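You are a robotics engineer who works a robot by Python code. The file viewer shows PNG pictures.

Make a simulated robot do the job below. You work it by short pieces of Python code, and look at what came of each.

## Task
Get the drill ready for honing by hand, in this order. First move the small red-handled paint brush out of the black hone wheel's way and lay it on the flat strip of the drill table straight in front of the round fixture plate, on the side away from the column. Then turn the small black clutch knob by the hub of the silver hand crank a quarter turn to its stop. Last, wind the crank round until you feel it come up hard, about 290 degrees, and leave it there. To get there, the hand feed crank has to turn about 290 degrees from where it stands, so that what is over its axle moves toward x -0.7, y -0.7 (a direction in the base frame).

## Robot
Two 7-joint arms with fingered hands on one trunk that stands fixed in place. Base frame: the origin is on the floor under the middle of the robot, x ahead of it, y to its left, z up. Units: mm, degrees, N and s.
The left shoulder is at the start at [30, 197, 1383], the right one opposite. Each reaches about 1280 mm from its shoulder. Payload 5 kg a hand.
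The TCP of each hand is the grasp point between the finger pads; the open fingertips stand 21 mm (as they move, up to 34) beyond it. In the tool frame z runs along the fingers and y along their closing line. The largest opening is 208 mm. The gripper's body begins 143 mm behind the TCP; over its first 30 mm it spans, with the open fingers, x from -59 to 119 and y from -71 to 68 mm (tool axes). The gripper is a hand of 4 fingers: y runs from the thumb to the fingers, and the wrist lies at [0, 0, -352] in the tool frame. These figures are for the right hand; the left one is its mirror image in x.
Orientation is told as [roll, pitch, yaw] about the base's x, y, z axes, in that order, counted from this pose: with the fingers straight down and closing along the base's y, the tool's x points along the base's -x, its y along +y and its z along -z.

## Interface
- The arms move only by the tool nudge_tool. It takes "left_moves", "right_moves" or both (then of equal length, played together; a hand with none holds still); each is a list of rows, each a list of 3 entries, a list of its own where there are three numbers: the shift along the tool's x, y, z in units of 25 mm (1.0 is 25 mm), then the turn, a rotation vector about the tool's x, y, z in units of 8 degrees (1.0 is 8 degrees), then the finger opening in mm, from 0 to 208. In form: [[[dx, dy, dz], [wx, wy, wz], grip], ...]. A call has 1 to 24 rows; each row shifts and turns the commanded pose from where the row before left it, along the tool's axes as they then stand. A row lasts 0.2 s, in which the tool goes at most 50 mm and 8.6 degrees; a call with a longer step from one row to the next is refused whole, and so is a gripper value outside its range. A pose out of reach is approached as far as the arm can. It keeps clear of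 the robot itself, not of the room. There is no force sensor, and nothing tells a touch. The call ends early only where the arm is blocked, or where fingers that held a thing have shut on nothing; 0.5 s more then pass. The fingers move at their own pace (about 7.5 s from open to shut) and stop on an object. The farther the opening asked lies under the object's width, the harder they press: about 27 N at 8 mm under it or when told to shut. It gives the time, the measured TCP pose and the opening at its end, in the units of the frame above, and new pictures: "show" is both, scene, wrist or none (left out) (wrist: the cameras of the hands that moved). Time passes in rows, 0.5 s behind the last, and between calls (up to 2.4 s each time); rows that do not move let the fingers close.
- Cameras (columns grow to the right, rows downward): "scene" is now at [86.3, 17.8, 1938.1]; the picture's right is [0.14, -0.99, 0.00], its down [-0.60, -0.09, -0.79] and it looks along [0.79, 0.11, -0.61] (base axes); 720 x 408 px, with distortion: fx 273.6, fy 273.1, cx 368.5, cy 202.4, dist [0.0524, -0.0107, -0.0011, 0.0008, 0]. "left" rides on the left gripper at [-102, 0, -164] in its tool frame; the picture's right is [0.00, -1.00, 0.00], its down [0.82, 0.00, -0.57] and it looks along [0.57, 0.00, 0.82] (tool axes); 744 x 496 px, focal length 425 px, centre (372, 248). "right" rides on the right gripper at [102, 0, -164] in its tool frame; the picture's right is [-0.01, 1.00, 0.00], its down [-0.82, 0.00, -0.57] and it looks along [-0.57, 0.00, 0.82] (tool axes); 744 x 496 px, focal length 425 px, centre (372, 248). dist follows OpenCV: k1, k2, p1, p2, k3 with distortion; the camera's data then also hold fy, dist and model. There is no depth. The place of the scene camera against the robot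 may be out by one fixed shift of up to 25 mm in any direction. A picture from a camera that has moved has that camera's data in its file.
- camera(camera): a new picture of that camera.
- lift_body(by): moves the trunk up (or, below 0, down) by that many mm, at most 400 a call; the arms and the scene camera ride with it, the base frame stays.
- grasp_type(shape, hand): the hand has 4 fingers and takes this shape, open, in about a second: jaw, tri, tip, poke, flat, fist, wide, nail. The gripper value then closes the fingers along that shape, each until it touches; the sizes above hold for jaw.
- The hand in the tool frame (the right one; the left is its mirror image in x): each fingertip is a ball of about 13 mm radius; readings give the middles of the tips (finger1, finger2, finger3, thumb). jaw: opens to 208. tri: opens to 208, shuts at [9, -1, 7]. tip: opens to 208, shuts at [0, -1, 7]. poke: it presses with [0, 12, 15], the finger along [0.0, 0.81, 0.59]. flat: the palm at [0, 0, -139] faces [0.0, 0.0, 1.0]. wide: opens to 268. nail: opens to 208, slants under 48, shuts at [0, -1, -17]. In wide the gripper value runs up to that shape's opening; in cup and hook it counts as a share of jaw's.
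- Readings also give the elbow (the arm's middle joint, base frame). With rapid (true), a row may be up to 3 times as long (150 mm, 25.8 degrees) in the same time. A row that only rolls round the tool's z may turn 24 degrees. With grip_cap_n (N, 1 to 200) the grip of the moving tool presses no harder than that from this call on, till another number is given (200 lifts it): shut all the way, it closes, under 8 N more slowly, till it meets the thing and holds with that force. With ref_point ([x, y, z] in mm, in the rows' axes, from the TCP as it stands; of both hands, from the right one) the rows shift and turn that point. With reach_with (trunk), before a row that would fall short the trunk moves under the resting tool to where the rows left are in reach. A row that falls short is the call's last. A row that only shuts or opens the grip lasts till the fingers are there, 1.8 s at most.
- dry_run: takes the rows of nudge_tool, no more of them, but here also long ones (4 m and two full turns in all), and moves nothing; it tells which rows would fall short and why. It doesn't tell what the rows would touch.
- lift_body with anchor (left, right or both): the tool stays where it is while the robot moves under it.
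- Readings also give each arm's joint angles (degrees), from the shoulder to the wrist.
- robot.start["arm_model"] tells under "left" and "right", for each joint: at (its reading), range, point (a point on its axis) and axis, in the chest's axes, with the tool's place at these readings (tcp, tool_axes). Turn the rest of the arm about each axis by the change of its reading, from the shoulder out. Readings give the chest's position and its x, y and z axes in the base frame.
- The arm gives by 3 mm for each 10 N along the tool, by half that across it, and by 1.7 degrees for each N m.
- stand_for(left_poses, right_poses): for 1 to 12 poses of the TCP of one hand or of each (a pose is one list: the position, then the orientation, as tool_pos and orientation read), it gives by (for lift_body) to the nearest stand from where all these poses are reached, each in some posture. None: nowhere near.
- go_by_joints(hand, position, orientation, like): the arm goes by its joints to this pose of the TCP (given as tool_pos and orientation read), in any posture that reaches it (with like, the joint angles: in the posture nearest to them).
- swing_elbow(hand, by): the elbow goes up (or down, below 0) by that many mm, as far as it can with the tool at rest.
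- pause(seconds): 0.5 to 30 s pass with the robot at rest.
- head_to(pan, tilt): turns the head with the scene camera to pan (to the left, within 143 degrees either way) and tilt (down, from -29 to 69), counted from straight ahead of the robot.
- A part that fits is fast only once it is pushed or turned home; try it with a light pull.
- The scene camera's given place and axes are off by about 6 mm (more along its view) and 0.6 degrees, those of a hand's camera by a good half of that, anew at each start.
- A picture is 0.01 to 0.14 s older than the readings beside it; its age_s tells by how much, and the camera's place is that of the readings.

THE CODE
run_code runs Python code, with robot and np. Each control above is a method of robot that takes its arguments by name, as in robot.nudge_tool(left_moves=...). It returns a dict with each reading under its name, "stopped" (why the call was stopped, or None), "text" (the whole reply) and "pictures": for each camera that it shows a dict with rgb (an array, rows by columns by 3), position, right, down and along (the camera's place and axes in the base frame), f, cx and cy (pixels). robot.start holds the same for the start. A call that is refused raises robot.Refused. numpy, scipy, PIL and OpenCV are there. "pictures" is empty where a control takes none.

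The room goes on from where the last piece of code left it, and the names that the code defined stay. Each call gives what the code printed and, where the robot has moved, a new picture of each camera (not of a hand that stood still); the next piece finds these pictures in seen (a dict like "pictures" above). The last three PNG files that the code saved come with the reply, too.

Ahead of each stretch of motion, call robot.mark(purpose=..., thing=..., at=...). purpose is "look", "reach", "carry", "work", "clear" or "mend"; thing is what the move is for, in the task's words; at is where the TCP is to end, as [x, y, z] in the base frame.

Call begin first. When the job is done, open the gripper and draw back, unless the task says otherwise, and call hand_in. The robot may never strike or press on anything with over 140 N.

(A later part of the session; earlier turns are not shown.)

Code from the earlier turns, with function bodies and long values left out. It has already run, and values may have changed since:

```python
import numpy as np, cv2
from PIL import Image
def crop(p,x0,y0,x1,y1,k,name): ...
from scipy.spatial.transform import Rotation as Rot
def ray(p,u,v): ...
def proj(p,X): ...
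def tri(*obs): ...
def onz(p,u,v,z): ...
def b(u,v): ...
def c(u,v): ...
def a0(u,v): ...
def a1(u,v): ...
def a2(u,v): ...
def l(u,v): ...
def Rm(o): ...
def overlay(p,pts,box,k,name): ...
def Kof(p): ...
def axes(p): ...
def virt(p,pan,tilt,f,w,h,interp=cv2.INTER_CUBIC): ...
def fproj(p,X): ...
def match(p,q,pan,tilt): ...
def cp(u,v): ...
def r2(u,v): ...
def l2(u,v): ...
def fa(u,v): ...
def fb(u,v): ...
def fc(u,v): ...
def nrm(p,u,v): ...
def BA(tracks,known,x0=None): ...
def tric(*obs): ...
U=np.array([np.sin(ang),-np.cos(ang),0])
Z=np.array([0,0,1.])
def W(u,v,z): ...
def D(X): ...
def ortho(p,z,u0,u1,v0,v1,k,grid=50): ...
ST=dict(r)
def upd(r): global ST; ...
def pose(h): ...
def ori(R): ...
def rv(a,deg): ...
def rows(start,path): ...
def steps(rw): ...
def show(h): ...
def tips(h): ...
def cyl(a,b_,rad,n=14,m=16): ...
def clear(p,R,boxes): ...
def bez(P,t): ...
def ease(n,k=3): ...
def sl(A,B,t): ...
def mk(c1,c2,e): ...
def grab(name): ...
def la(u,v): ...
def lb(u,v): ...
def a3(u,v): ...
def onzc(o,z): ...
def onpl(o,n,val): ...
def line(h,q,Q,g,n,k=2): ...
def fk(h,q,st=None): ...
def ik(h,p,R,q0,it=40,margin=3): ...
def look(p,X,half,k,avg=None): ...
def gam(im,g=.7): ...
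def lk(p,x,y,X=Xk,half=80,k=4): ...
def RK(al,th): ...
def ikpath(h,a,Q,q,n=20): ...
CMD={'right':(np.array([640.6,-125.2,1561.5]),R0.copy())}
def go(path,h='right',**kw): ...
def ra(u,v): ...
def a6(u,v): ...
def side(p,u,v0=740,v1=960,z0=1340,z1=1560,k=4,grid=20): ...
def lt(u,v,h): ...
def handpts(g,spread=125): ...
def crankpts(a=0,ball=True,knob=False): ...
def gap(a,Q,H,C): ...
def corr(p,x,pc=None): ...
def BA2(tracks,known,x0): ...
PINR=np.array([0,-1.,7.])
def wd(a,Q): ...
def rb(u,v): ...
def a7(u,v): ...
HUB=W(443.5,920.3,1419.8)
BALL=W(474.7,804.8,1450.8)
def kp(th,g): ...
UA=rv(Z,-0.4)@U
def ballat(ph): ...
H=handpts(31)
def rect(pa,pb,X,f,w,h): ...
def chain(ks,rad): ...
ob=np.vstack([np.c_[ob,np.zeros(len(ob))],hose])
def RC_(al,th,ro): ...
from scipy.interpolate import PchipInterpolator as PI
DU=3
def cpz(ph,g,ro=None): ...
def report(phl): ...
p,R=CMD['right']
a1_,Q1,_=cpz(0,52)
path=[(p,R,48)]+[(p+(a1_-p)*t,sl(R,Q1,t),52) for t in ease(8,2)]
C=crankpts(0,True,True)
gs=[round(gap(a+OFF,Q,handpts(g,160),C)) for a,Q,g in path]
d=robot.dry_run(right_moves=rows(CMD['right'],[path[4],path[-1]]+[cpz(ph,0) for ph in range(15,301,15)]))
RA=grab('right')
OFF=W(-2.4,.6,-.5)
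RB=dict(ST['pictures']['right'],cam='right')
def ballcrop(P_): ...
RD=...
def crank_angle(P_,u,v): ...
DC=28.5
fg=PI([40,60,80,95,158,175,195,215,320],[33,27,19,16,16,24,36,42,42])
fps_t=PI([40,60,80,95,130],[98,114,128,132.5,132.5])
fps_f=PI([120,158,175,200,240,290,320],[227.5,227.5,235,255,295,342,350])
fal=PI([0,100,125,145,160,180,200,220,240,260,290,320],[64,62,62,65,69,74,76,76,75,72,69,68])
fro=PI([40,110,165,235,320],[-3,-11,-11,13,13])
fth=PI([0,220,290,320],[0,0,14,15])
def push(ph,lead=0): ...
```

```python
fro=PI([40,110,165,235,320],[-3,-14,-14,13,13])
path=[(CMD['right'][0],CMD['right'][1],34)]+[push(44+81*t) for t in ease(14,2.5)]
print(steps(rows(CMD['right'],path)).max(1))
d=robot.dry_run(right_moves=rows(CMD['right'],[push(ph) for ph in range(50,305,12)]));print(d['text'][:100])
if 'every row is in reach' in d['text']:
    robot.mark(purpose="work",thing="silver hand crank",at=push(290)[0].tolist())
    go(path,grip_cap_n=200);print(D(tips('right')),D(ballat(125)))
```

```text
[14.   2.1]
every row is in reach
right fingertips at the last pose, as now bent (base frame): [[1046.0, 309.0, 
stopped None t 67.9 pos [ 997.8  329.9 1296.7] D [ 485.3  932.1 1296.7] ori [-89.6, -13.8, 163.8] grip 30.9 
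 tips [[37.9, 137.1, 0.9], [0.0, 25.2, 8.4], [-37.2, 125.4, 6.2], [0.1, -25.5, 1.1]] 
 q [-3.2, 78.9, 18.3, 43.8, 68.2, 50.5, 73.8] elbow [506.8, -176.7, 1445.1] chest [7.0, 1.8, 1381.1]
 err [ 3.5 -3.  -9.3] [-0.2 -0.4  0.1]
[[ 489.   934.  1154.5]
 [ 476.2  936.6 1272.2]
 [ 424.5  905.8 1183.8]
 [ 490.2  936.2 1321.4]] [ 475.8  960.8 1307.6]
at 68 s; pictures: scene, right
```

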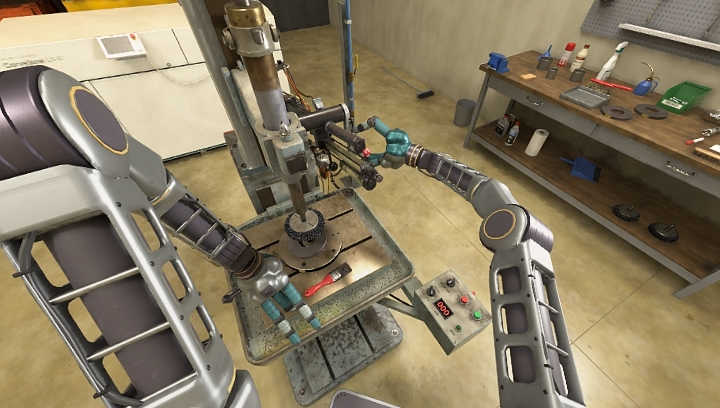

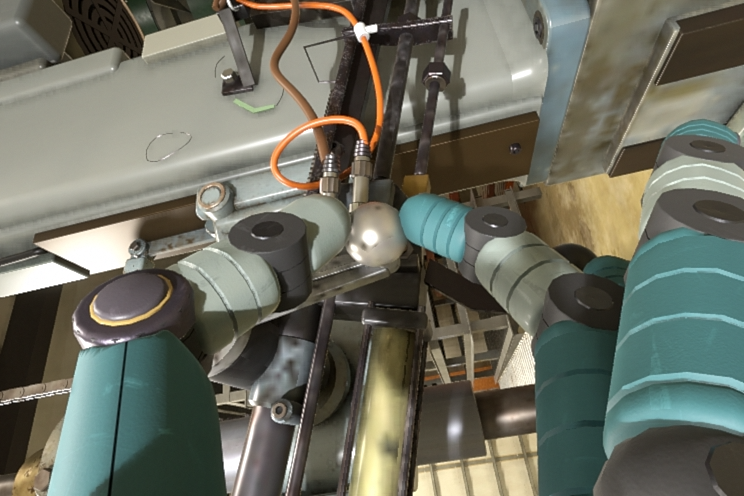

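```python
RE=grab('right');SE=grab('scene')
ph,rr=crank_angle(RE,377,234);print(ph,rr,D(ballat(ph)),D(tips('right')[[1,3]]-ballat(ph)))
crop(RE,200,130,520,440,4,'a.png');crop(SE,260,80,440,300,5,'b.png')
```

```text
110.53175797851256 123.1996111737214 [ 475.6  931.5 1301. ] [[  0.6   5.1 -28.8]
 [ 14.6   4.7  20.5]]
at 68 s; pictures: a.png, b.png
```

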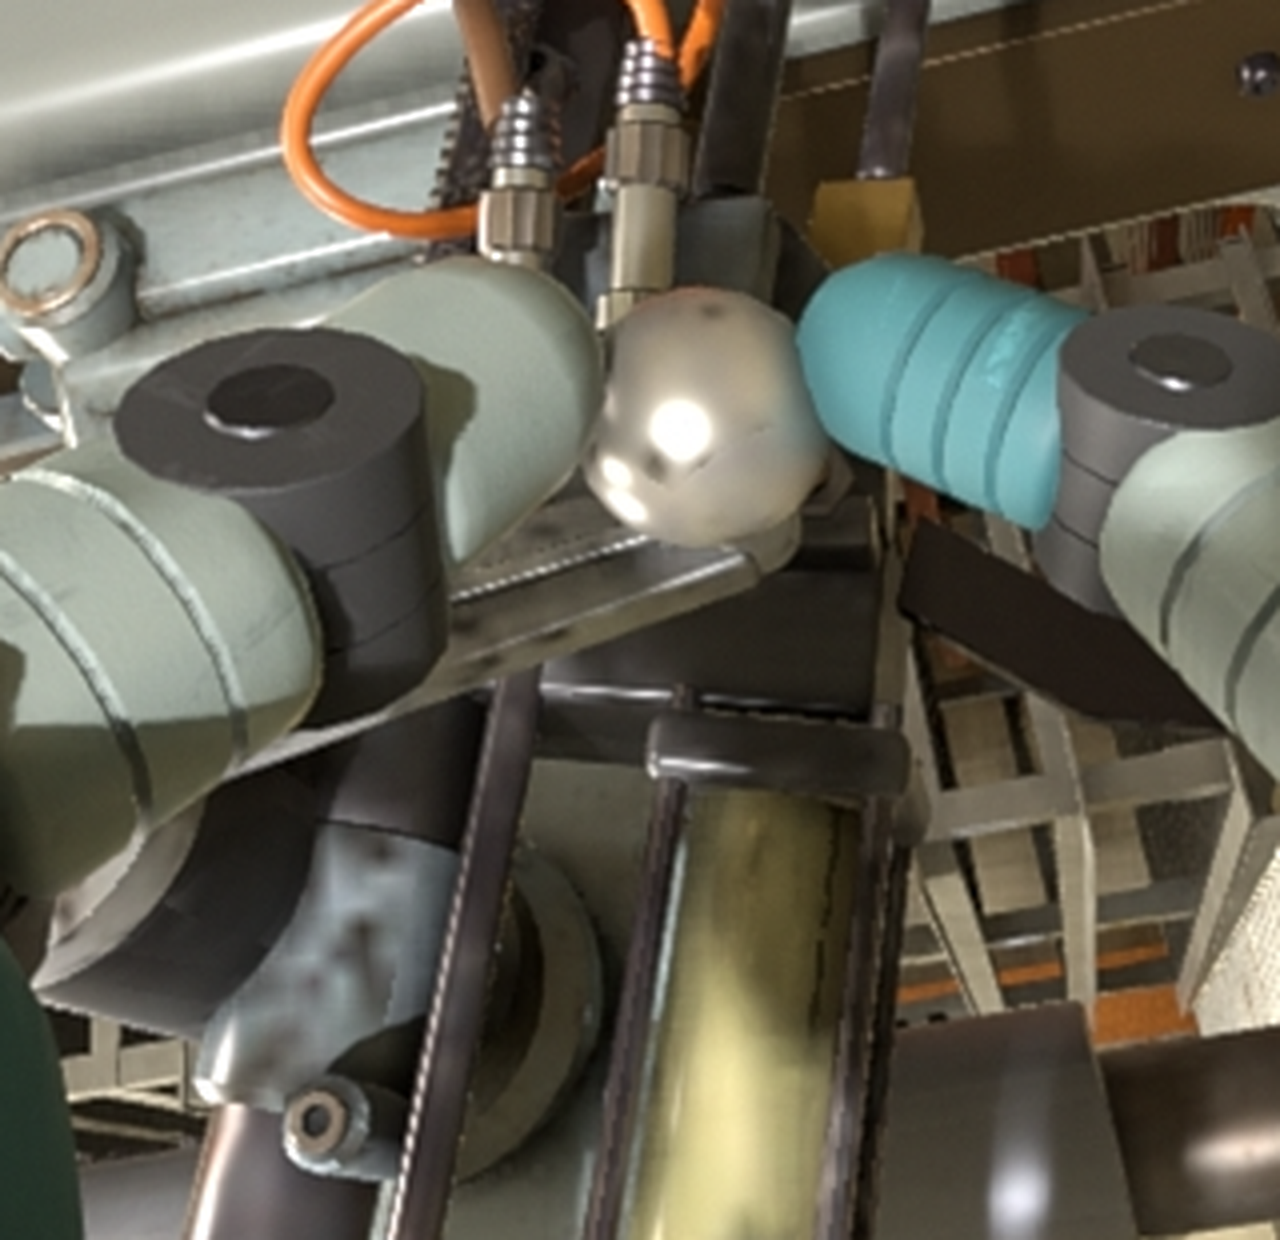

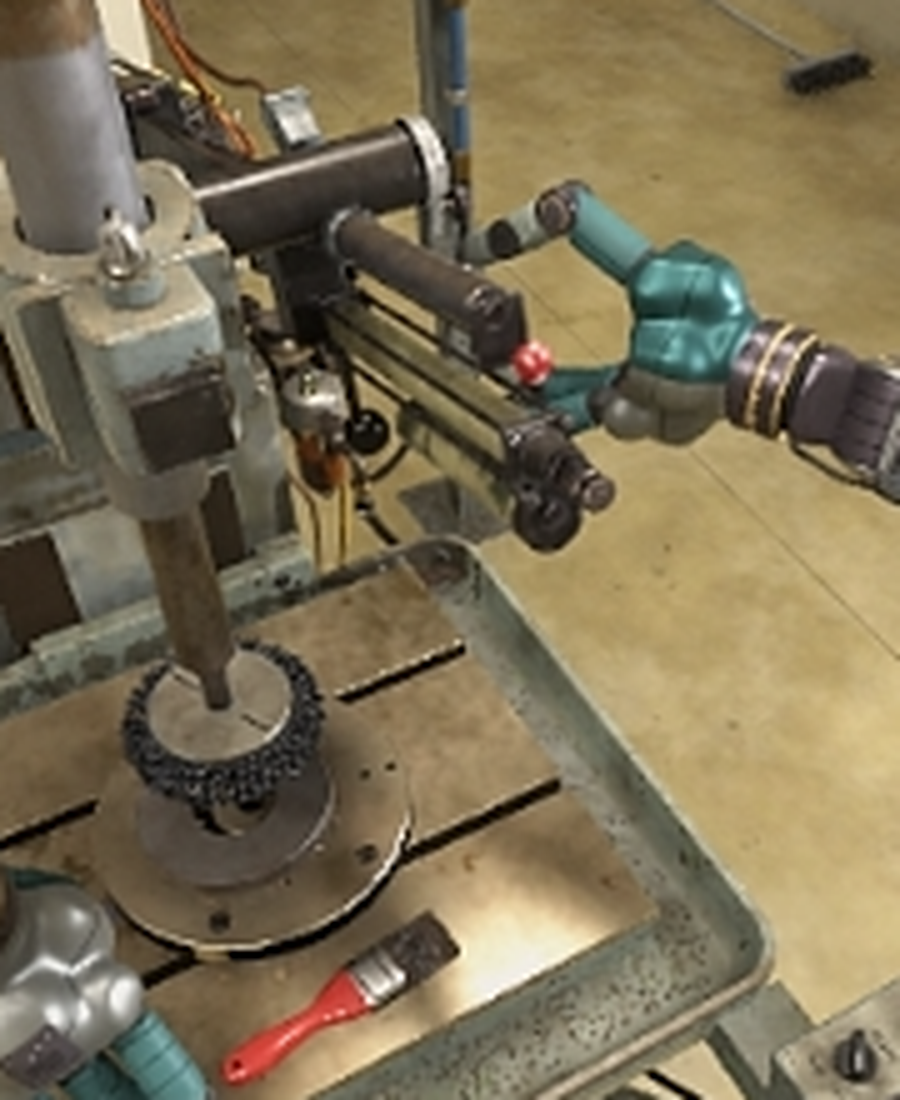

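```python
fps_f=PI([105,130,160,200,240,290,320],[172,190,216,255,295,342,350])
fal=PI([100,125,145,160,180,200,220,240,260,290,320],[61,61,64,68,74,76,76,75,72,69,68])
fro=PI([100,160,235,320],[-18,-18,13,13])
TF=np.array([0,32.5,8.])
def push(ph,ps=None,dc=DC,ro=None):
    Q=RC_(float(fal(ph)),float(fth(ph)),float(fro(ph)) if ro is None else ro);ps=np.radians(float(fps_f(ph)) if ps is None else ps)
    return (ballat(ph)+W(0,dc*np.cos(ps),dc*np.sin(ps))-Q@TF-OFF,Q,42)
def chk(x,ph):
    a,Q,g=x;Hh=handpts(g,163);Hh[54:108,2]-=np.where(Hh[54:108,2]>-60,22,0);Cc=crankpts(ph,False,True);Bc=np.array([[*ballat(ph),15.5]])
    return [round(ph),wd(a,Q)]+[round(v) for v in (gap(a+OFF,Q,Hh,Cc[-12:]),gap(a+OFF,Q,Hh,Cc[:-12]),gap(a+OFF,Q,Hh,ob),gap(a+OFF,Q,Hh[:27],Bc),gap(a+OFF,Q,Hh[27:54],Bc))]
ob=np.vstack([ob,[[*W(372,932,1187),23]]])
first=push(110.5,275,33,-14)
tr=[first,first]+[push(110.5,ps,35,ro) for ps,ro in [(255,-16),(232,-18),(208,-18),(186,-18)]]
phl=[110.5+79.5*t for t in ease(15,2)]
path=tr+[push(ph) for ph in phl]
ck=np.array([chk(x,110.5) for x in tr]+[chk(push(ph),ph) for ph in phl]);print(ck);print(steps(rows(CMD['right'],path)).max(1))
d=robot.dry_run(right_moves=rows(CMD['right'],path));print(d['text'][:100])
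if 'every row is in reach' in d['text'] and ck[:,2:5].min()>=7:
    robot.mark(purpose="work",thing="silver hand crank",at=push(290)[0].tolist())
    phl=[110.5+49.5*t for t in ease(10,2)]
    go(tr+[push(ph) for ph in phl]);print(D(tips('right')),D(ballat(160)))
```

```text
[[110 901  20  22  49   9   4]
 [110 901  20  22  49   9   4]
 [110 892  22  23  56   7   6]
 [110 882  20  21  62  15   6]
 [110 873  15  21  63  28   6]
 [110 869  12  21  58  41   7]
 [113 879   9  16  55  43   0]
 [119 889   9  16  50  41   0]
 [125 898   9  16  41  39   0]
 [130 905  10  16  33  37   0]
 [136 909  12  16  25  35   0]
 [142 912  15  16  19  33   0]
 [147 914  18  16  16  31   0]
 [153 914  21  15  16  29   0]
 [159 913  24  15  20  27   0]
 [164 911  27  15  26  24   0]
 [170 907  29  15  33  22   0]
 [176 904  31  15  38  20   0]
 [181 903  34  15  37  18  -1]
 [187 902  37  15  36  16  -1]
 [190 902  38  15  36  15  -1]]
[14.6  3.2]
every row is in reach
right fingertips at the last pose, as now bent (base frame): [[1075.0, 385.0, 
stopped None t 71.6 pos [1040.   367.4 1358.6] D [ 489.4  988.4 1358.6] ori [-89.1, -18.0, 157.9] grip 43.9 
 tips [[36.6, 164.0, -19.6], [0.6, 37.8, 9.3], [-36.8, 163.9, -20.4], [-0.1, -35.9, 5.9]] 
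 q [-9.2, 80.0, 16.9, 34.4, 67.4, 44.2, 86.5] elbow [500.5, -126.7, 1453.0] chest [6.6, 2.2, 1381.4]
 err [-1.4 -2.  -7.3] [-0.8 -0.3  0.4]
[[ 483.2  962.  1191.6]
 [ 475.8  992.3 1322.3]
 [ 418.8  935.  1214.4]
 [ 497.2  998.6 1392.7]] [ 476.2 1017.8 1351.2]
at 72 s; pictures: scene, right
```

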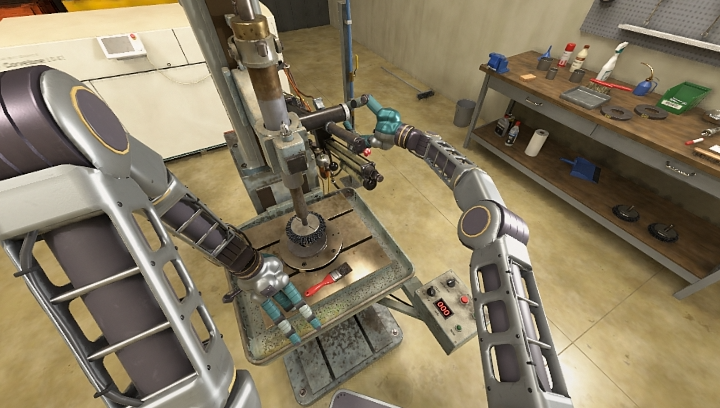

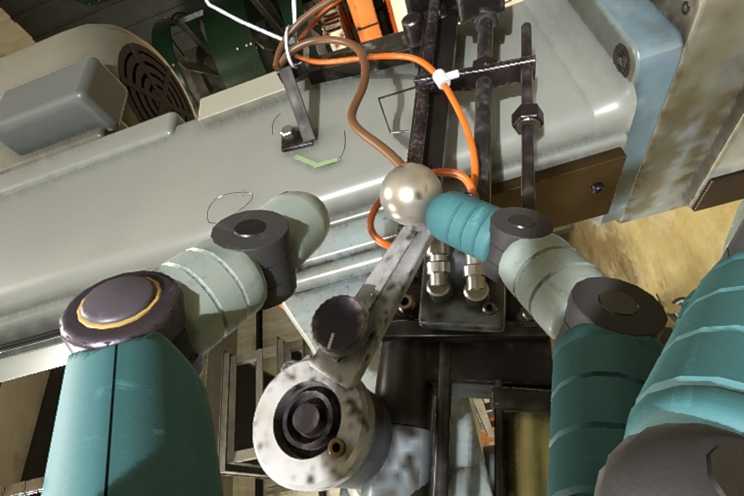

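```python
RF=grab('right')
ph,rr=crank_angle(RF,411,194);e=D(tips('right')[1]-ballat(ph));print(ph,rr,e,np.linalg.norm(e),np.degrees(np.arctan2(e[2],e[1]))%360)
Image.fromarray(gam(side(RF,471,860,1060,1310,1470,6,10))).save('a.png')
fps_f=PI([160,180,200,240,290,320],[216,229,247,288,339,350])
TF=np.array([0,34,8.3])
phl=[160+70*t for t in ease(13,2)];path=[push(x) for x in phl]
ck=np.array([chk(push(x),x-4) for x in phl]);print(ck[:,1].max(),ck[:,2:5].min(0))
if 148<ph<163 and ck[:,2:5].min()>=7:
    robot.mark(purpose="work",thing="silver hand crank",at=push(290)[0].tolist())
    go(path);print(D(tips('right')),D(ballat(230)))
```

```text
154.29036850718305 120.97895256378197 [ -0.3 -18.2 -19.5] 26.68293875325569 227.04992415443024
911 [12 10 26]
stopped None t 74.5 pos [1043.2  392.9 1482.6] D [ 474.  1009.  1482.6] ori [-89.6, 12.8, 149.9] grip 41.6 
 tips [[36.6, 164.0, -19.6], [-0.3, 34.6, 8.7], [-36.8, 163.9, -20.4], [-0.1, -35.9, 5.9]] 
 q [-12.0, 69.6, 22.3, 45.1, 71.2, 28.1, 52.9] elbow [480.9, -136.9, 1543.2] chest [8.3, 3.0, 1383.1]
 err [  0.5  -1.9 -10.9] [-1.  -0.3 -0.3]
[[ 548.8 1006.4 1330.9]
 [ 479.1 1019.  1448.7]
 [ 479.6  988.2 1314.8]
 [ 464.7 1013.  1517.5]] [ 476.2 1017.9 1488.2]
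at 75 s; pictures: scene, right, a.png
```

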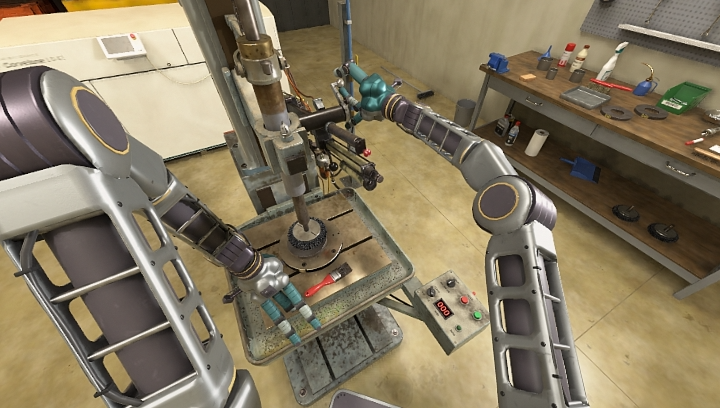

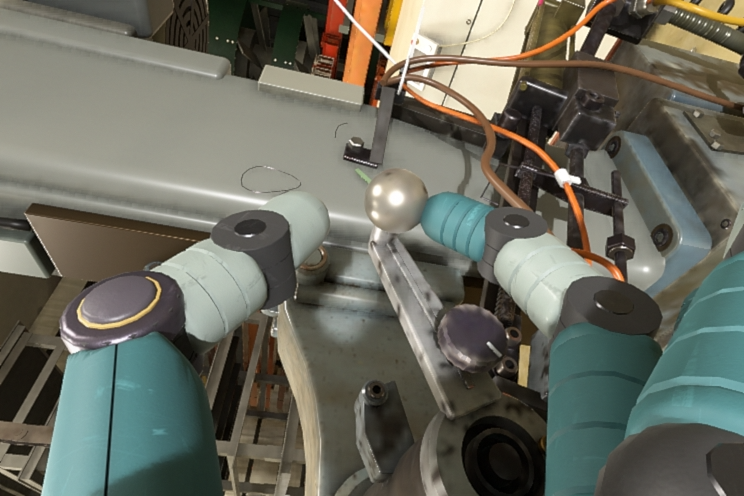

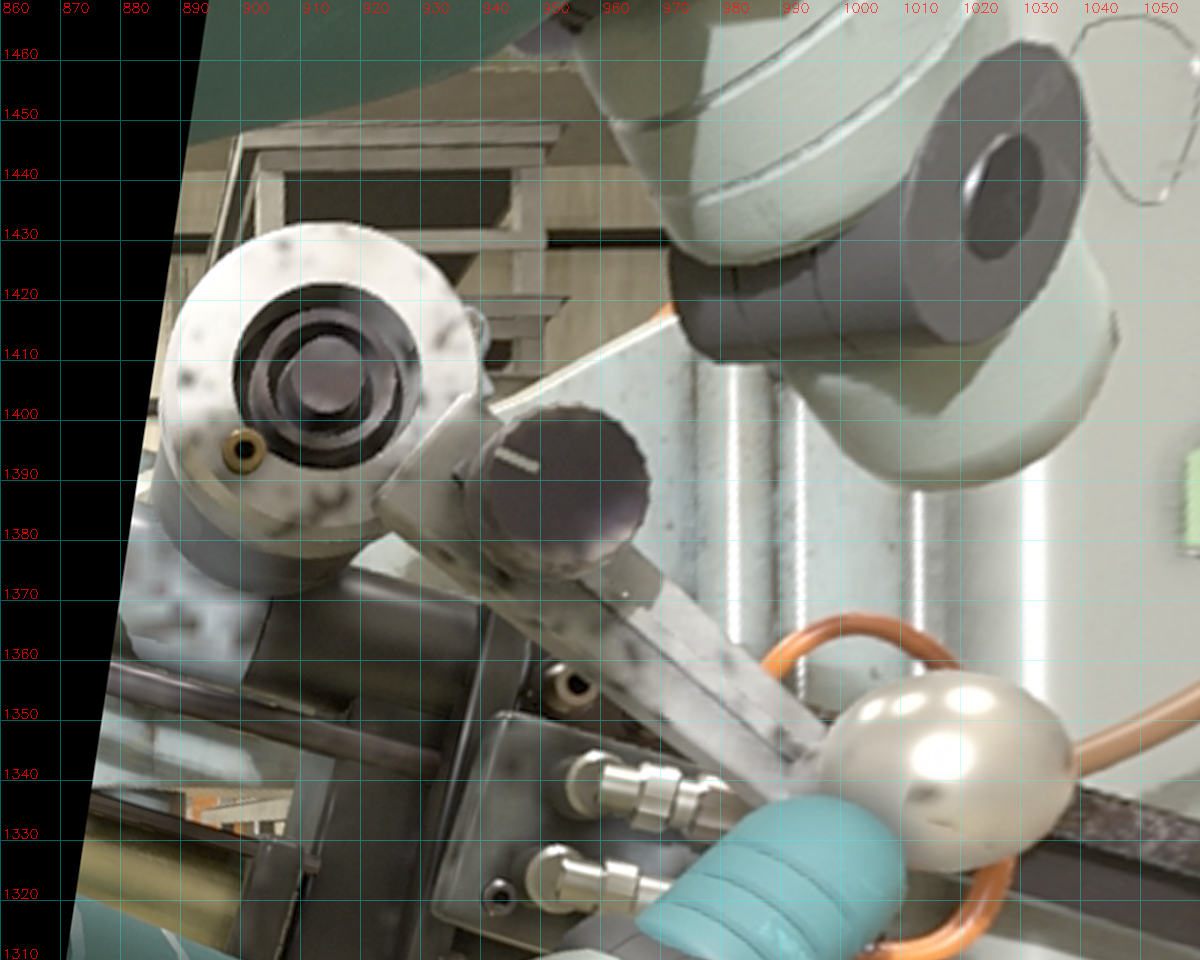

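```python
RG=grab('right')
def stat(P_,u,v):
    ph,rr=crank_angle(P_,u,v);e=D(tips('right')[1]-ballat(ph));print('phi %.1f r %.1f'%(ph,rr),e,'dist %.1f psi %.0f'%(np.linalg.norm(e),np.degrees(np.arctan2(e[2],e[1]))%360));return ph
ph=stat(RG,396.5,200)
fps_f=PI([220,230,240,260,290,320],[268,279,296,322,352,358])
phl=[230+55*t for t in ease(11,2)];path=[push(x) for x in phl]
ck=np.array([chk(push(x),x-3) for x in phl]);print(ck[:,1].max(),ck[:,2:].min(0))
if 215<ph<233 and ck[:,2:5].min()>=7:
    robot.mark(purpose="work",thing="silver hand crank",at=push(292)[0].tolist())
    go(path);print(D(tips('right')),D(ballat(285)))
```

```text
phi 221.8 r 120.6 [  2.8  -7.7 -24.8] dist 26.1 psi 253
894 [12 10 33 18 -9]
stopped None t 77.2 pos [ 989.5  337.7 1551.5] D [ 474.   931.9 1551.5] ori [-101.9, 16.9, 153.2] grip 45.8 
 tips [[36.6, 164.0, -19.6], [1.1, 43.3, 10.3], [-36.8, 163.9, -20.4], [-0.1, -35.9, 5.9]] 
 q [-1.0, 64.6, 34.3, 58.1, 77.8, 37.3, 33.4] elbow [475.5, -226.4, 1561.7] chest [11.0, 2.8, 1381.4]
 err [  0.3   2.3 -12.7] [-1.4  0.1 -0.2]
[[ 548.6  970.7 1404.7]
 [ 480.4  953.9 1513.3]
 [ 481.9  948.9 1383.3]
 [ 464.3  927.2 1586.2]] [ 475.5  920.2 1539.2]
at 77 s; pictures: scene, right
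```

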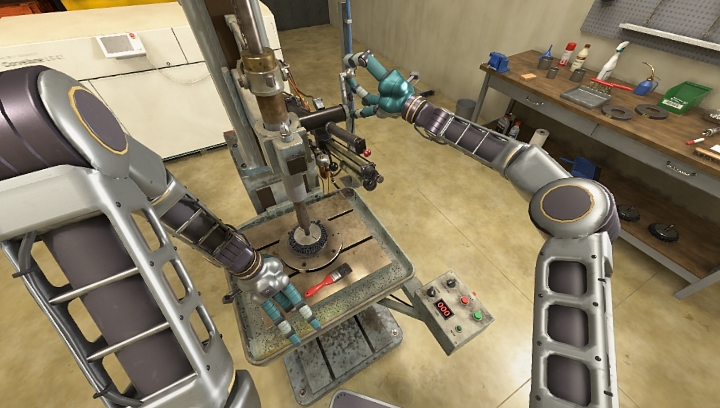

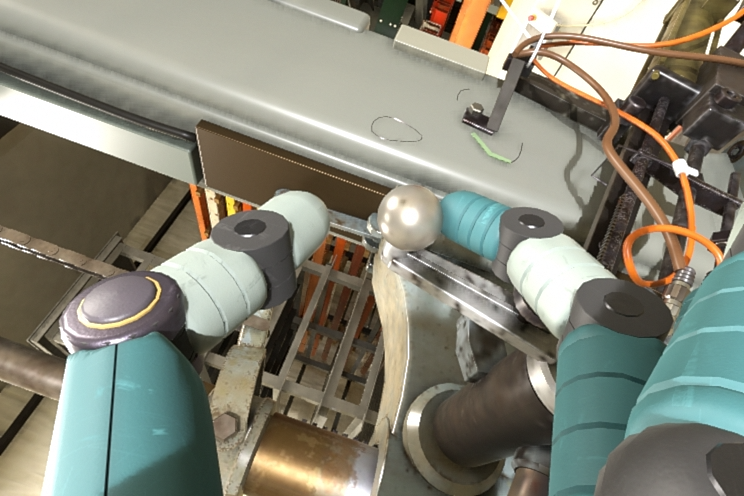

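```python
RH=grab('right');ph=stat(RH,409,217)
def hook(ph,ps,extra=0):
    Q=RC_(68,17,14);ps=np.radians(ps);Bc=np.array([[*ballat(ph),15.]]);Hf=handpts(45)[27:36];Hf[:,3]=12.5
    for dc in np.arange(26,60,.25):
        a=ballat(ph)+W(-2,dc*np.cos(ps),dc*np.sin(ps))-Q@TF
        if gap(a,Q,Hf,Bc)>=extra:break
    return (a-OFF,Q,42)
tr=[hook(ph,285,-3),hook(ph,288,4),hook(ph,308,7),hook(ph,330,6),hook(ph,346,3)]
phl=[ph+(290-ph)*t for t in ease(5,1.5)];path=tr+[hook(x,350) for x in phl]
ck=np.array([chk(x,ph) for x in tr]+[chk(hook(x,350),x-3) for x in phl]);print(ck,steps(rows(CMD['right'],path)))
if 262<ph<282 and ck[:,2:5].min()>=7:
    robot.mark(purpose="work",thing="silver hand crank",at=hook(292,350)[0].tolist())
    go(path);print(D(tips('right')),D(ballat(290)))
```

```text
phi 273.7 r 120.2 [  4.8  10.4 -23.5] dist 26.2 psi 294
[[274 865   5   7  42  17  -5]
 [274 867   4   8  42  11   2]
 [274 878   8  12  42   9   5]
 [274 885  14  16  43  18   4]
 [274 887  14  15  43  27   1]
 [273 880  14   9  44  31  -8]
 [277 874  16   9  43  31  -8]
 [281 867  16   9  40  31  -8]
 [284 861  16   9  38  30  -8]
 [287 856  16   9  37  30  -8]] [[23.6  6.7 12.3 13.5  9.7  8.4  7.8  7.8  7.8  5.2]
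 [ 4.1  0.   0.   0.   0.   0.   0.   0.   0.   0. ]]
at 77 s; pictures: none, as the robot has not moved
```

```python
def hook(ph,ps,extra=0,al=64,th=17):
    Q=RC_(al,th,16);ps=np.radians(ps);Bc=np.array([[*ballat(ph),15.]]);Hf=handpts(45)[27:36];Hf[:,3]=12.5
    for dc in np.arange(20,60,.25):
        a=ballat(ph)+W(-1,dc*np.cos(ps),dc*np.sin(ps))-Q@TF
        if gap(a,Q,Hf,Bc)>=extra:break
    return (a-OFF,Q,42)
tr=[hook(ph,300,-4,66,14),hook(ph,300,4,64,15),hook(ph,316,7,64,16),hook(ph,333,6),hook(ph,347,3)]
phl=[ph+(290-ph)*t for t in ease(5,1.5)];path=tr+[hook(x,350) for x in phl]
ck=np.array([chk(x,ph) for x in tr]+[chk(hook(x,350),x-3) for x in phl]);print(ck,steps(rows(CMD['right'],path)))
if ck[:,2:5].min()>=7 and ck[:,1].max()<918:
    robot.mark(purpose="work",thing="silver hand crank",at=hook(292,350)[0].tolist())
    go(path);print(D(tips('right')),D(ballat(290)))
```

```text
[[274 878  11   8  50  17  -6]
 [274 891  10  10  51  10   2]
 [274 900  14  15  51  11   5]
 [274 906  19  17  51  19   4]
 [274 906  19  15  51  27   1]
 [273 900  19  10  53  31  -8]
 [277 894  21  10  51  30  -8]
 [281 887  20  10  47  30  -8]
 [284 880  20  10  45  30  -8]
 [287 876  19  10  44  29  -8]] [[20.5  8.   9.4  9.9  8.8  8.3  7.8  7.8  7.8  5.2]
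 [ 4.6  2.2  1.   1.   0.   0.   0.   0.   0.   0. ]]
stopped None t 79.7 pos [ 978.6  334.1 1574.6] D [ 468.6  921.8 1574.6] ori [-108.8, 23.6, 155.4] grip 45.9 
 tips [[36.6, 164.0, -19.6], [0.1, 43.4, 11.3], [-37.5, 164.4, -18.6], [-0.1, -35.9, 5.9]] 
 q [-1.9, 68.9, 34.0, 49.1, 72.9, 47.9, 33.1] elbow [486.4, -205.7, 1527.0] chest [7.5, 4.9, 1382.5]
 err [-3.4  4.9 12.5] [ 2.2 -0.1  0. ]
[[ 549.7  987.  1441.2]
 [ 474.6  950.1 1540.3]
 [ 485.4  965.3 1411.5]
 [ 457.   911.3 1607.4]] [ 475.4  909.8 1538.7]
at 80 s; pictures: scene, right
```

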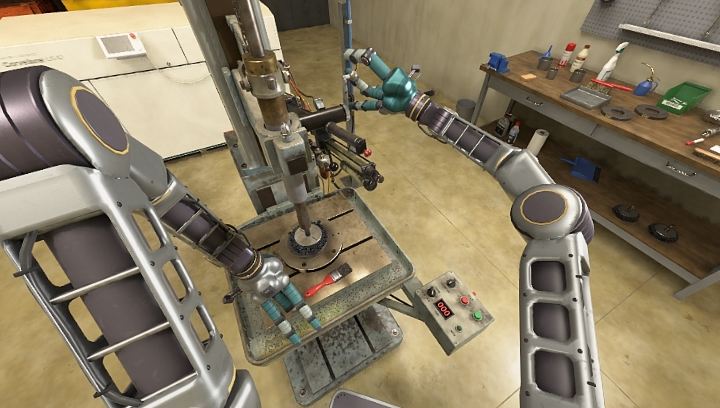

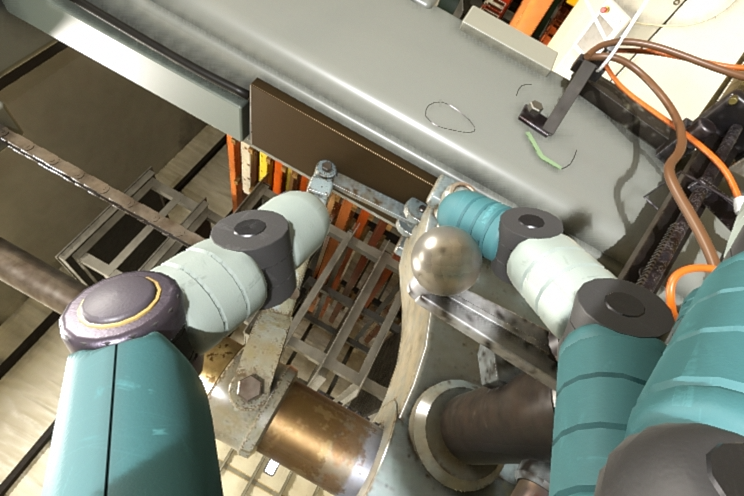

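```python
RI=grab('right');SI=grab('scene');ph=stat(RI,446,261)
r=robot.camera(camera='left');L8=dict(r['pictures']['left'],cam='left')
crop(L8,444,100,744,400,4,'a.png');crop(RI,380,160,600,420,4,'b.png');crop(SI,260,30,440,300,4,'c.png')
```

```text
phi 285.4 r 118.1 [-0.9 30.7  1.2] dist 30.8 psi 2
at 80 s; pictures: a.png, b.png, c.png
```

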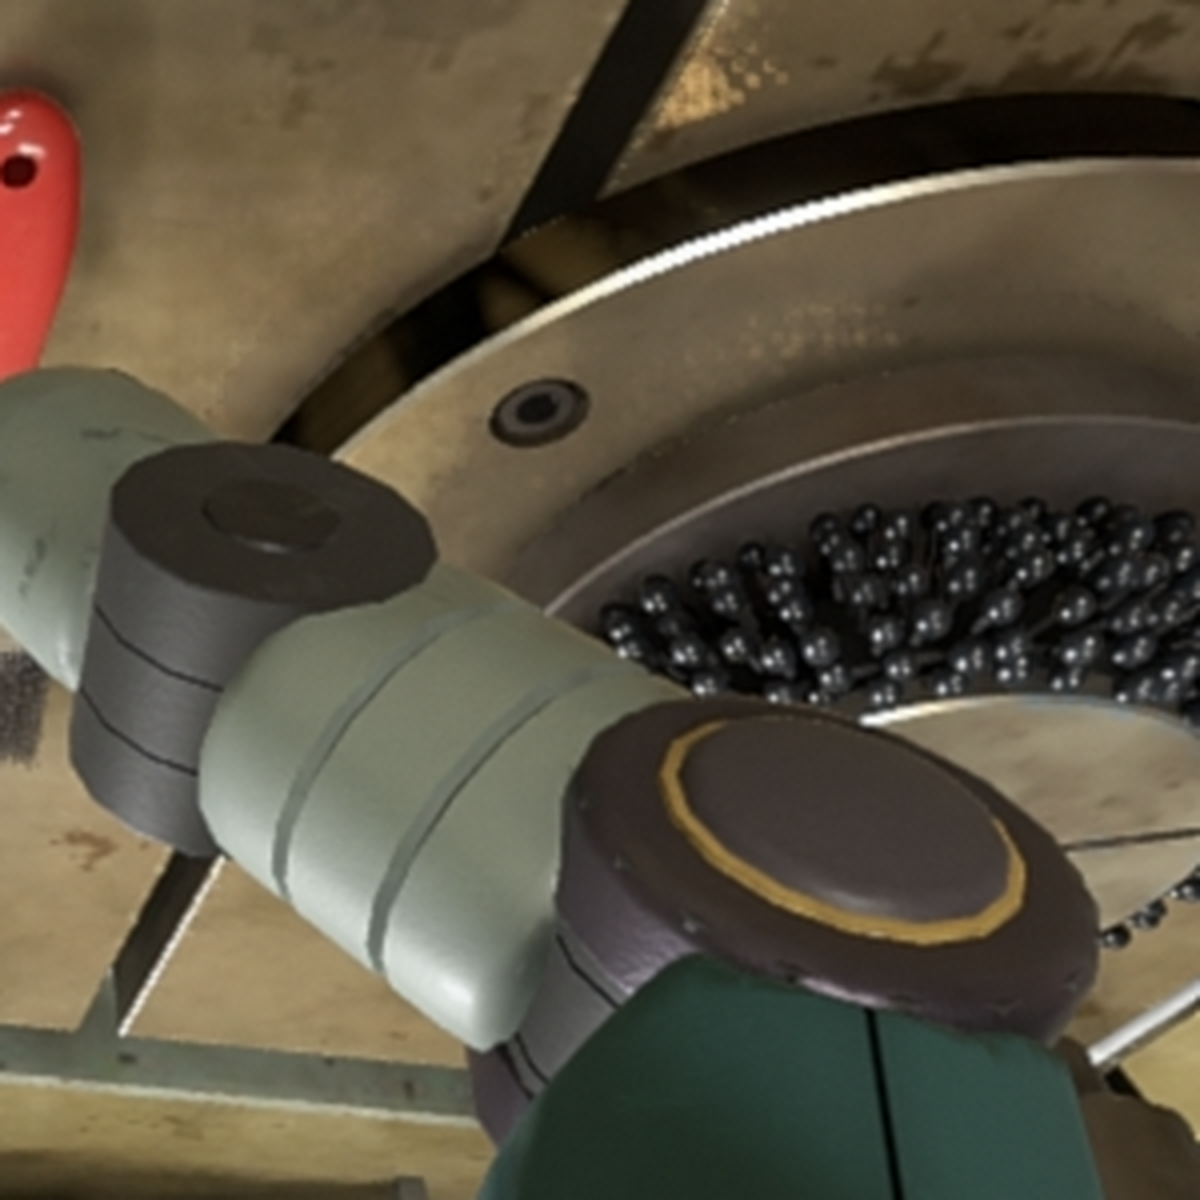

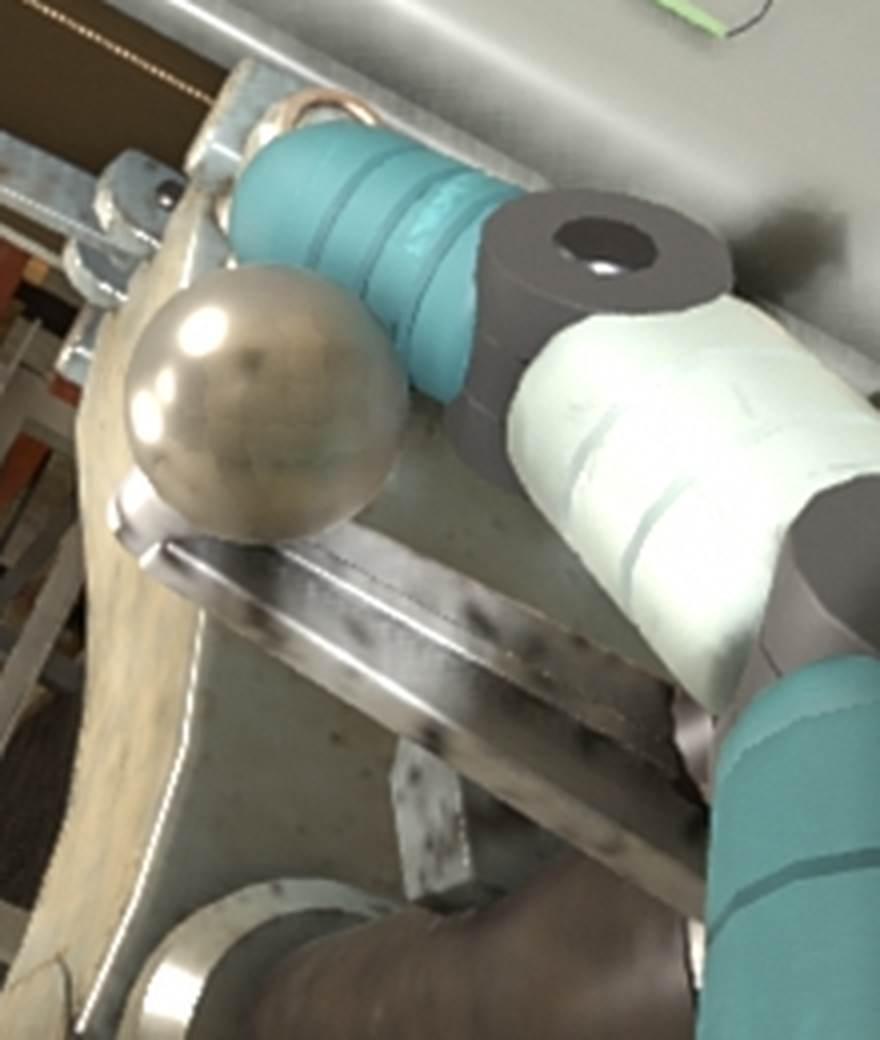

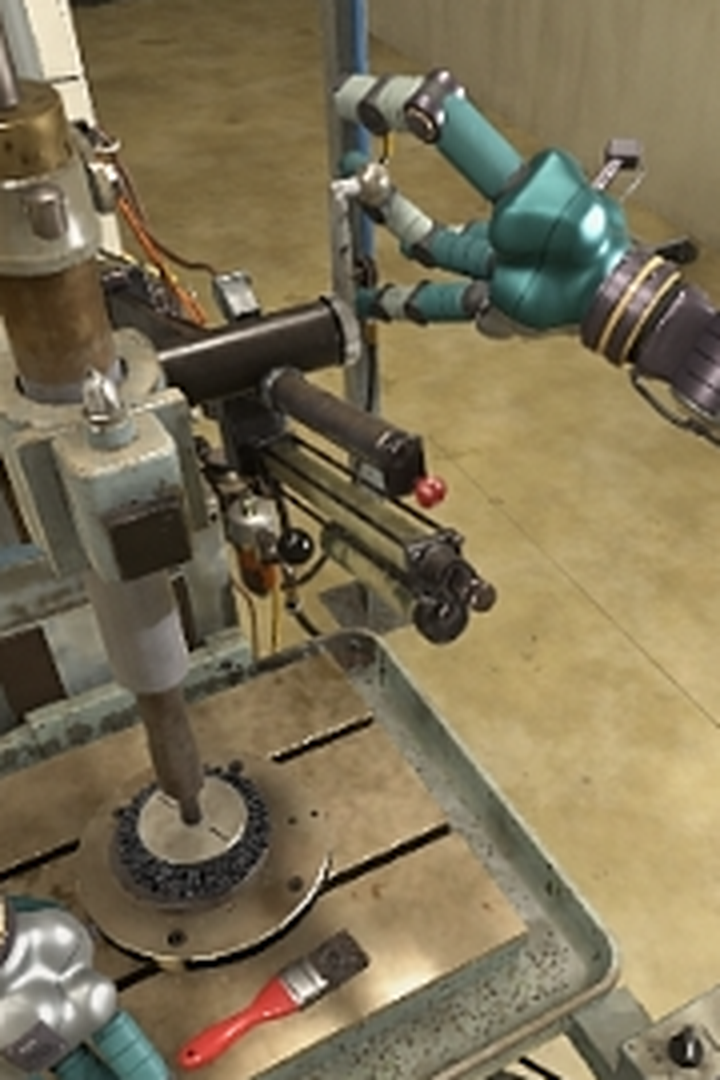

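```python
def hk(x,up): a,Q,g=hook(x,350);return (a+Z*up,Q,g)
def findball(P_,guess):
    im=cv2.GaussianBlur(P_['rgb'].astype('float32'),(0,0),.8);best=None;th=np.linspace(0,2*np.pi,90,endpoint=False)
    def sc(x):
        a=[cv2.remap(im,(x[0]+(x[2]+d_)*np.cos(th)).astype('float32')[None],(x[1]+(x[2]+d_)*np.sin(th)).astype('float32')[None],cv2.INTER_LINEAR)[0] for d_ in (-1,1)]
        return np.sqrt(np.linalg.norm(a[0]-a[1],axis=1)).sum()
    c_=max(((guess[0]+i,guess[1]+j,r_) for i in range(-22,23) for j in range(-22,23) for r_ in (32,33.5,35,36.5)),key=sc)
    return max(((c_[0]+i,c_[1]+j,c_[2]+k) for i in np.arange(-1,1.1,.25) for j in np.arange(-1,1.1,.25) for k in (-.75,-.4,0,.4,.75)),key=sc)
def shift(A,B,box):
    x0,y0,x1,y1=box;a=cv2.cvtColor(A['rgb'],cv2.COLOR_RGB2GRAY).astype('float32');b_=cv2.cvtColor(B['rgb'],cv2.COLOR_RGB2GRAY).astype('float32');m=14
    t=cv2.resize(a[y0:y1,x0:x1],None,fx=8,fy=8,interpolation=cv2.INTER_CUBIC);w_=cv2.resize(b_[y0-m:y1+m,x0-m:x1+m],None,fx=8,fy=8,interpolation=cv2.INTER_CUBIC)
    return np.array(cv2.minMaxLoc(cv2.matchTemplate(w_,t,cv2.TM_CCOEFF_NORMED))[3])/8-m
def measure(guess):
    P_=dict(robot.camera(camera='right')['pictures']['right'],cam='right');Lx=dict(robot.camera(camera='left')['pictures']['left'],cam='left')
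    c_=findball(P_,guess);print(c_);ph=stat(P_,c_[0],c_[1]);print('hone px',shift(L8,Lx,(650,232,725,268)),'ref',shift(L8,Lx,(560,188,600,216)));return ph,P_,Lx
robot.mark(purpose="work",thing="silver hand crank",at=hk(296,6)[0].tolist())
go([hk(291.5,2),hk(293,4),hk(294.5,5),hk(296,6)])
ph,RJ,L9=measure((446,261))
```

```text
stopped None t 81.0 pos [ 975.8  329.4 1574.7] D [ 469.9  916.4 1574.7] ori [-109.3, 24.2, 155.4] grip 44.9 
 tips [[36.6, 164.0, -19.6], [-0.2, 42.4, 9.7], [-37.5, 164.4, -18.6], [-0.1, -35.9, 5.9]] 
 q [-0.8, 68.2, 35.0, 51.3, 73.6, 48.2, 31.0] elbow [486.9, -217.9, 1533.1] chest [11.4, 6.8, 1382.4]
 err [-2.  11.9  8.3] [ 2.9 -0.5  0.2]
(np.float64(433.75), np.float64(270.5), 33.5)
phi 290.5 r 121.6 [ 0.8 34.5  2.4] dist 34.6 psi 4
hone px [-0.5  0.4] ref [-0.6  0.2]
at 81 s; pictures: scene, right
```

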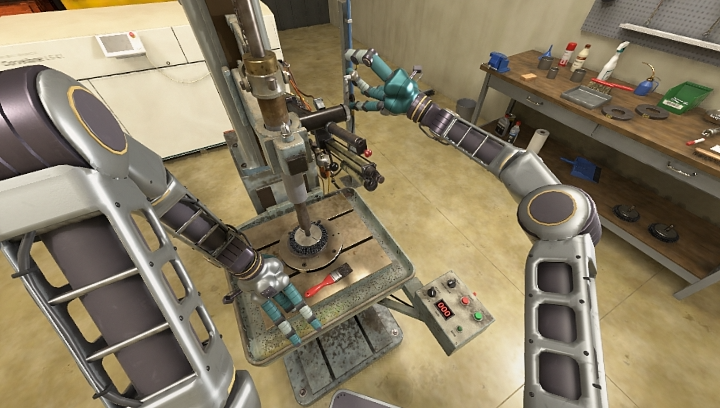

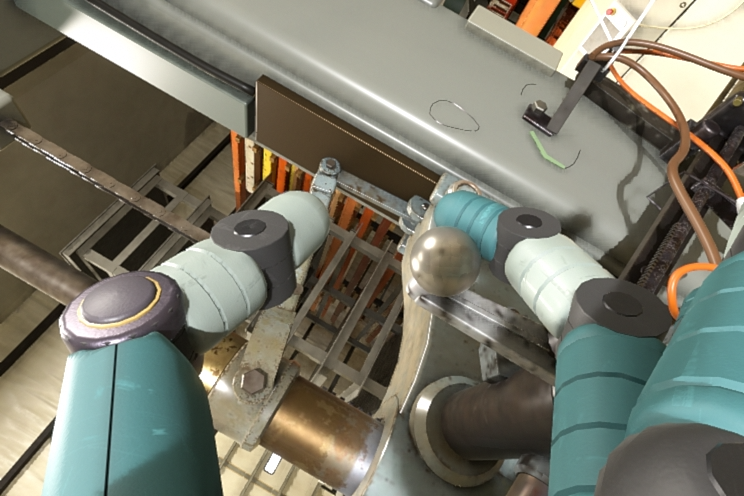

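```python
a,Q,g=hook(285,345,7);a=a+U*8
p,R=CMD['right']
path=[(p+(a-p)*t-U*8*(t-t**3),Q,42+14*t**2) for t in ease(5,2)]
print([chk(x,285) for x in path])
robot.mark(purpose="clear",thing="silver hand crank",at=W(600,740,1530).tolist())
go(path)
RK_=dict(robot.camera(camera='right')['pictures']['right'],cam='right');L10=dict(robot.camera(camera='left')['pictures']['left'],cam='left')
print('hone px',shift(L8,L10,(650,232,725,268)),'ref',shift(L8,L10,(560,188,600,216)))
crop(RK_,340,200,560,440,4,'b.png')
```

```text
[[285, 869, 22, 6, 43, 35, -21], [285, 875, 20, 8, 44, 32, -13], [285, 882, 20, 13, 47, 30, -4], [285, 890, 23, 22, 53, 29, 5], [285, 894, 25, 27, 57, 29, 11]]
stopped None t 82.5 pos [ 993.1  335.3 1570.1] D [ 478.2  932.7 1570.1] ori [-108.0, 23.4, 156.2] grip 48.5 
 tips [[36.6, 164.0, -19.6], [0.3, 23.3, 2.8], [-37.5, 164.4, -18.6], [-0.1, -43.0, 5.9]] 
 q [-4.1, 71.4, 32.0, 42.6, 70.6, 49.4, 38.1] elbow [493.8, -188.1, 1513.4] chest [6.8, 3.6, 1382.3]
 err [-1.9 -0.8 11.8] [ 1.5 -0.1  0.5]
hone px [ 0.8 -0.8] ref [ 1.  -0.5]
at 83 s; pictures: scene, right, b.png
```

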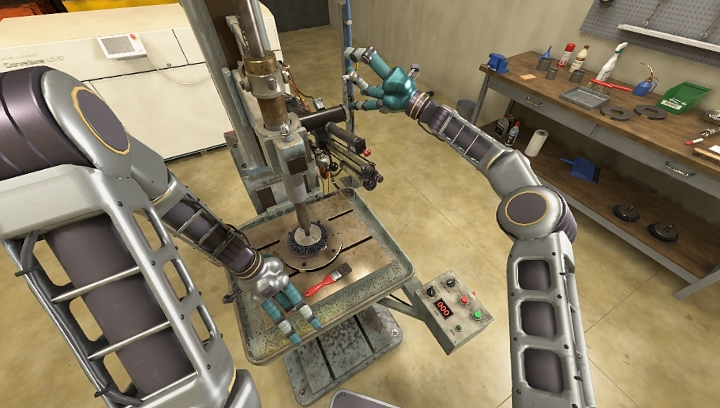

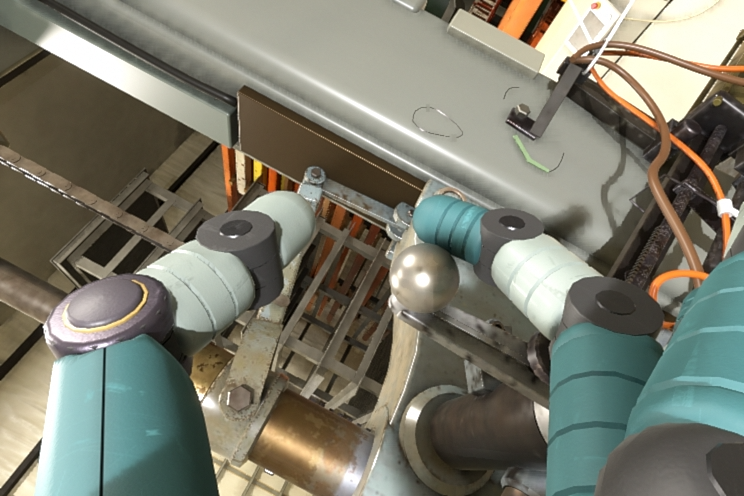

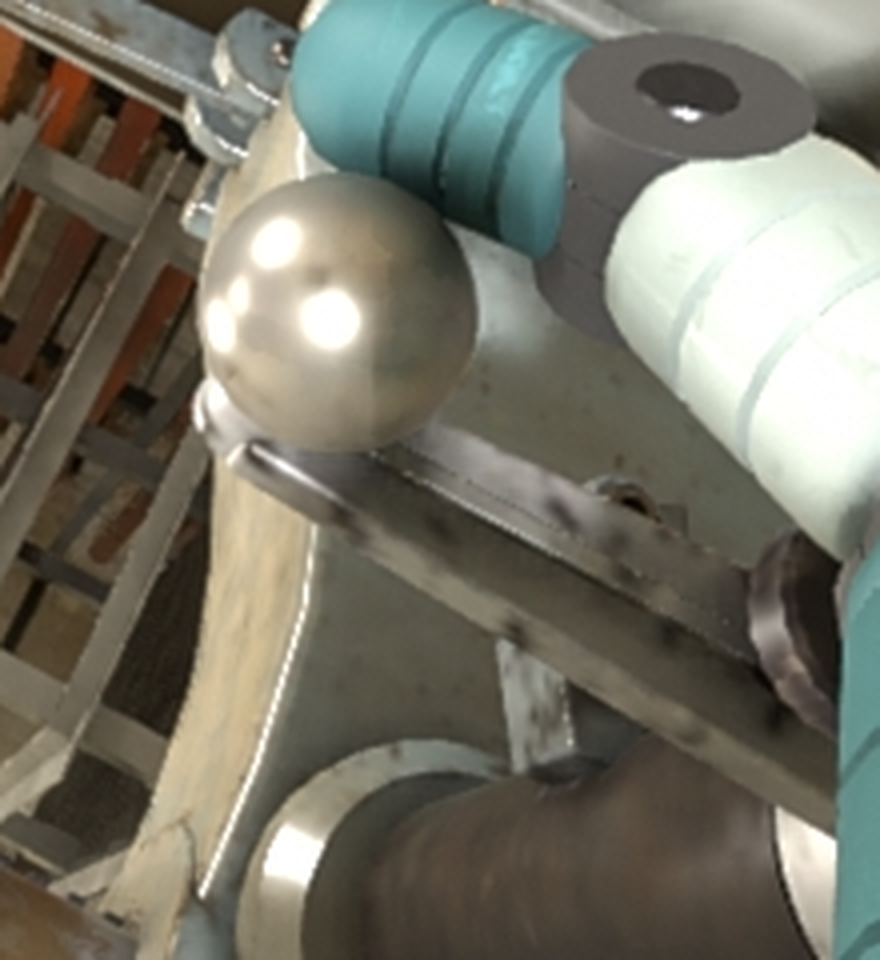

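```python
r=robot.camera(camera='right');print(r['text'])
RL=dict(r['pictures']['right'],cam='right');SL=dict(robot.camera(camera='scene')['pictures']['scene'],cam='scene')
if 'right_tool_pos' in r: upd(r);show('right');a,A=pose('right');print(' err',D(a-CMD['right'][0]),D(np.degrees(Rot.from_matrix(A@CMD['right'][1].T).as_rotvec())))
print(D(RK_['position']),D(RL['position']))
stat(RK_,340+339/4-.5,200+312/4-.5)
crop(SL,325,35,445,145,9,'a.png');crop(RL,340,170,660,496,3,'b.png')
```

```text
taken
[ 638.1  825.1 1565.3] [ 638.1  825.1 1565.3]
phi 284.1 r 118.4 [ 7.4 23.  11.5] dist 26.8 psi 27
at 83 s; pictures: a.png, b.png
```

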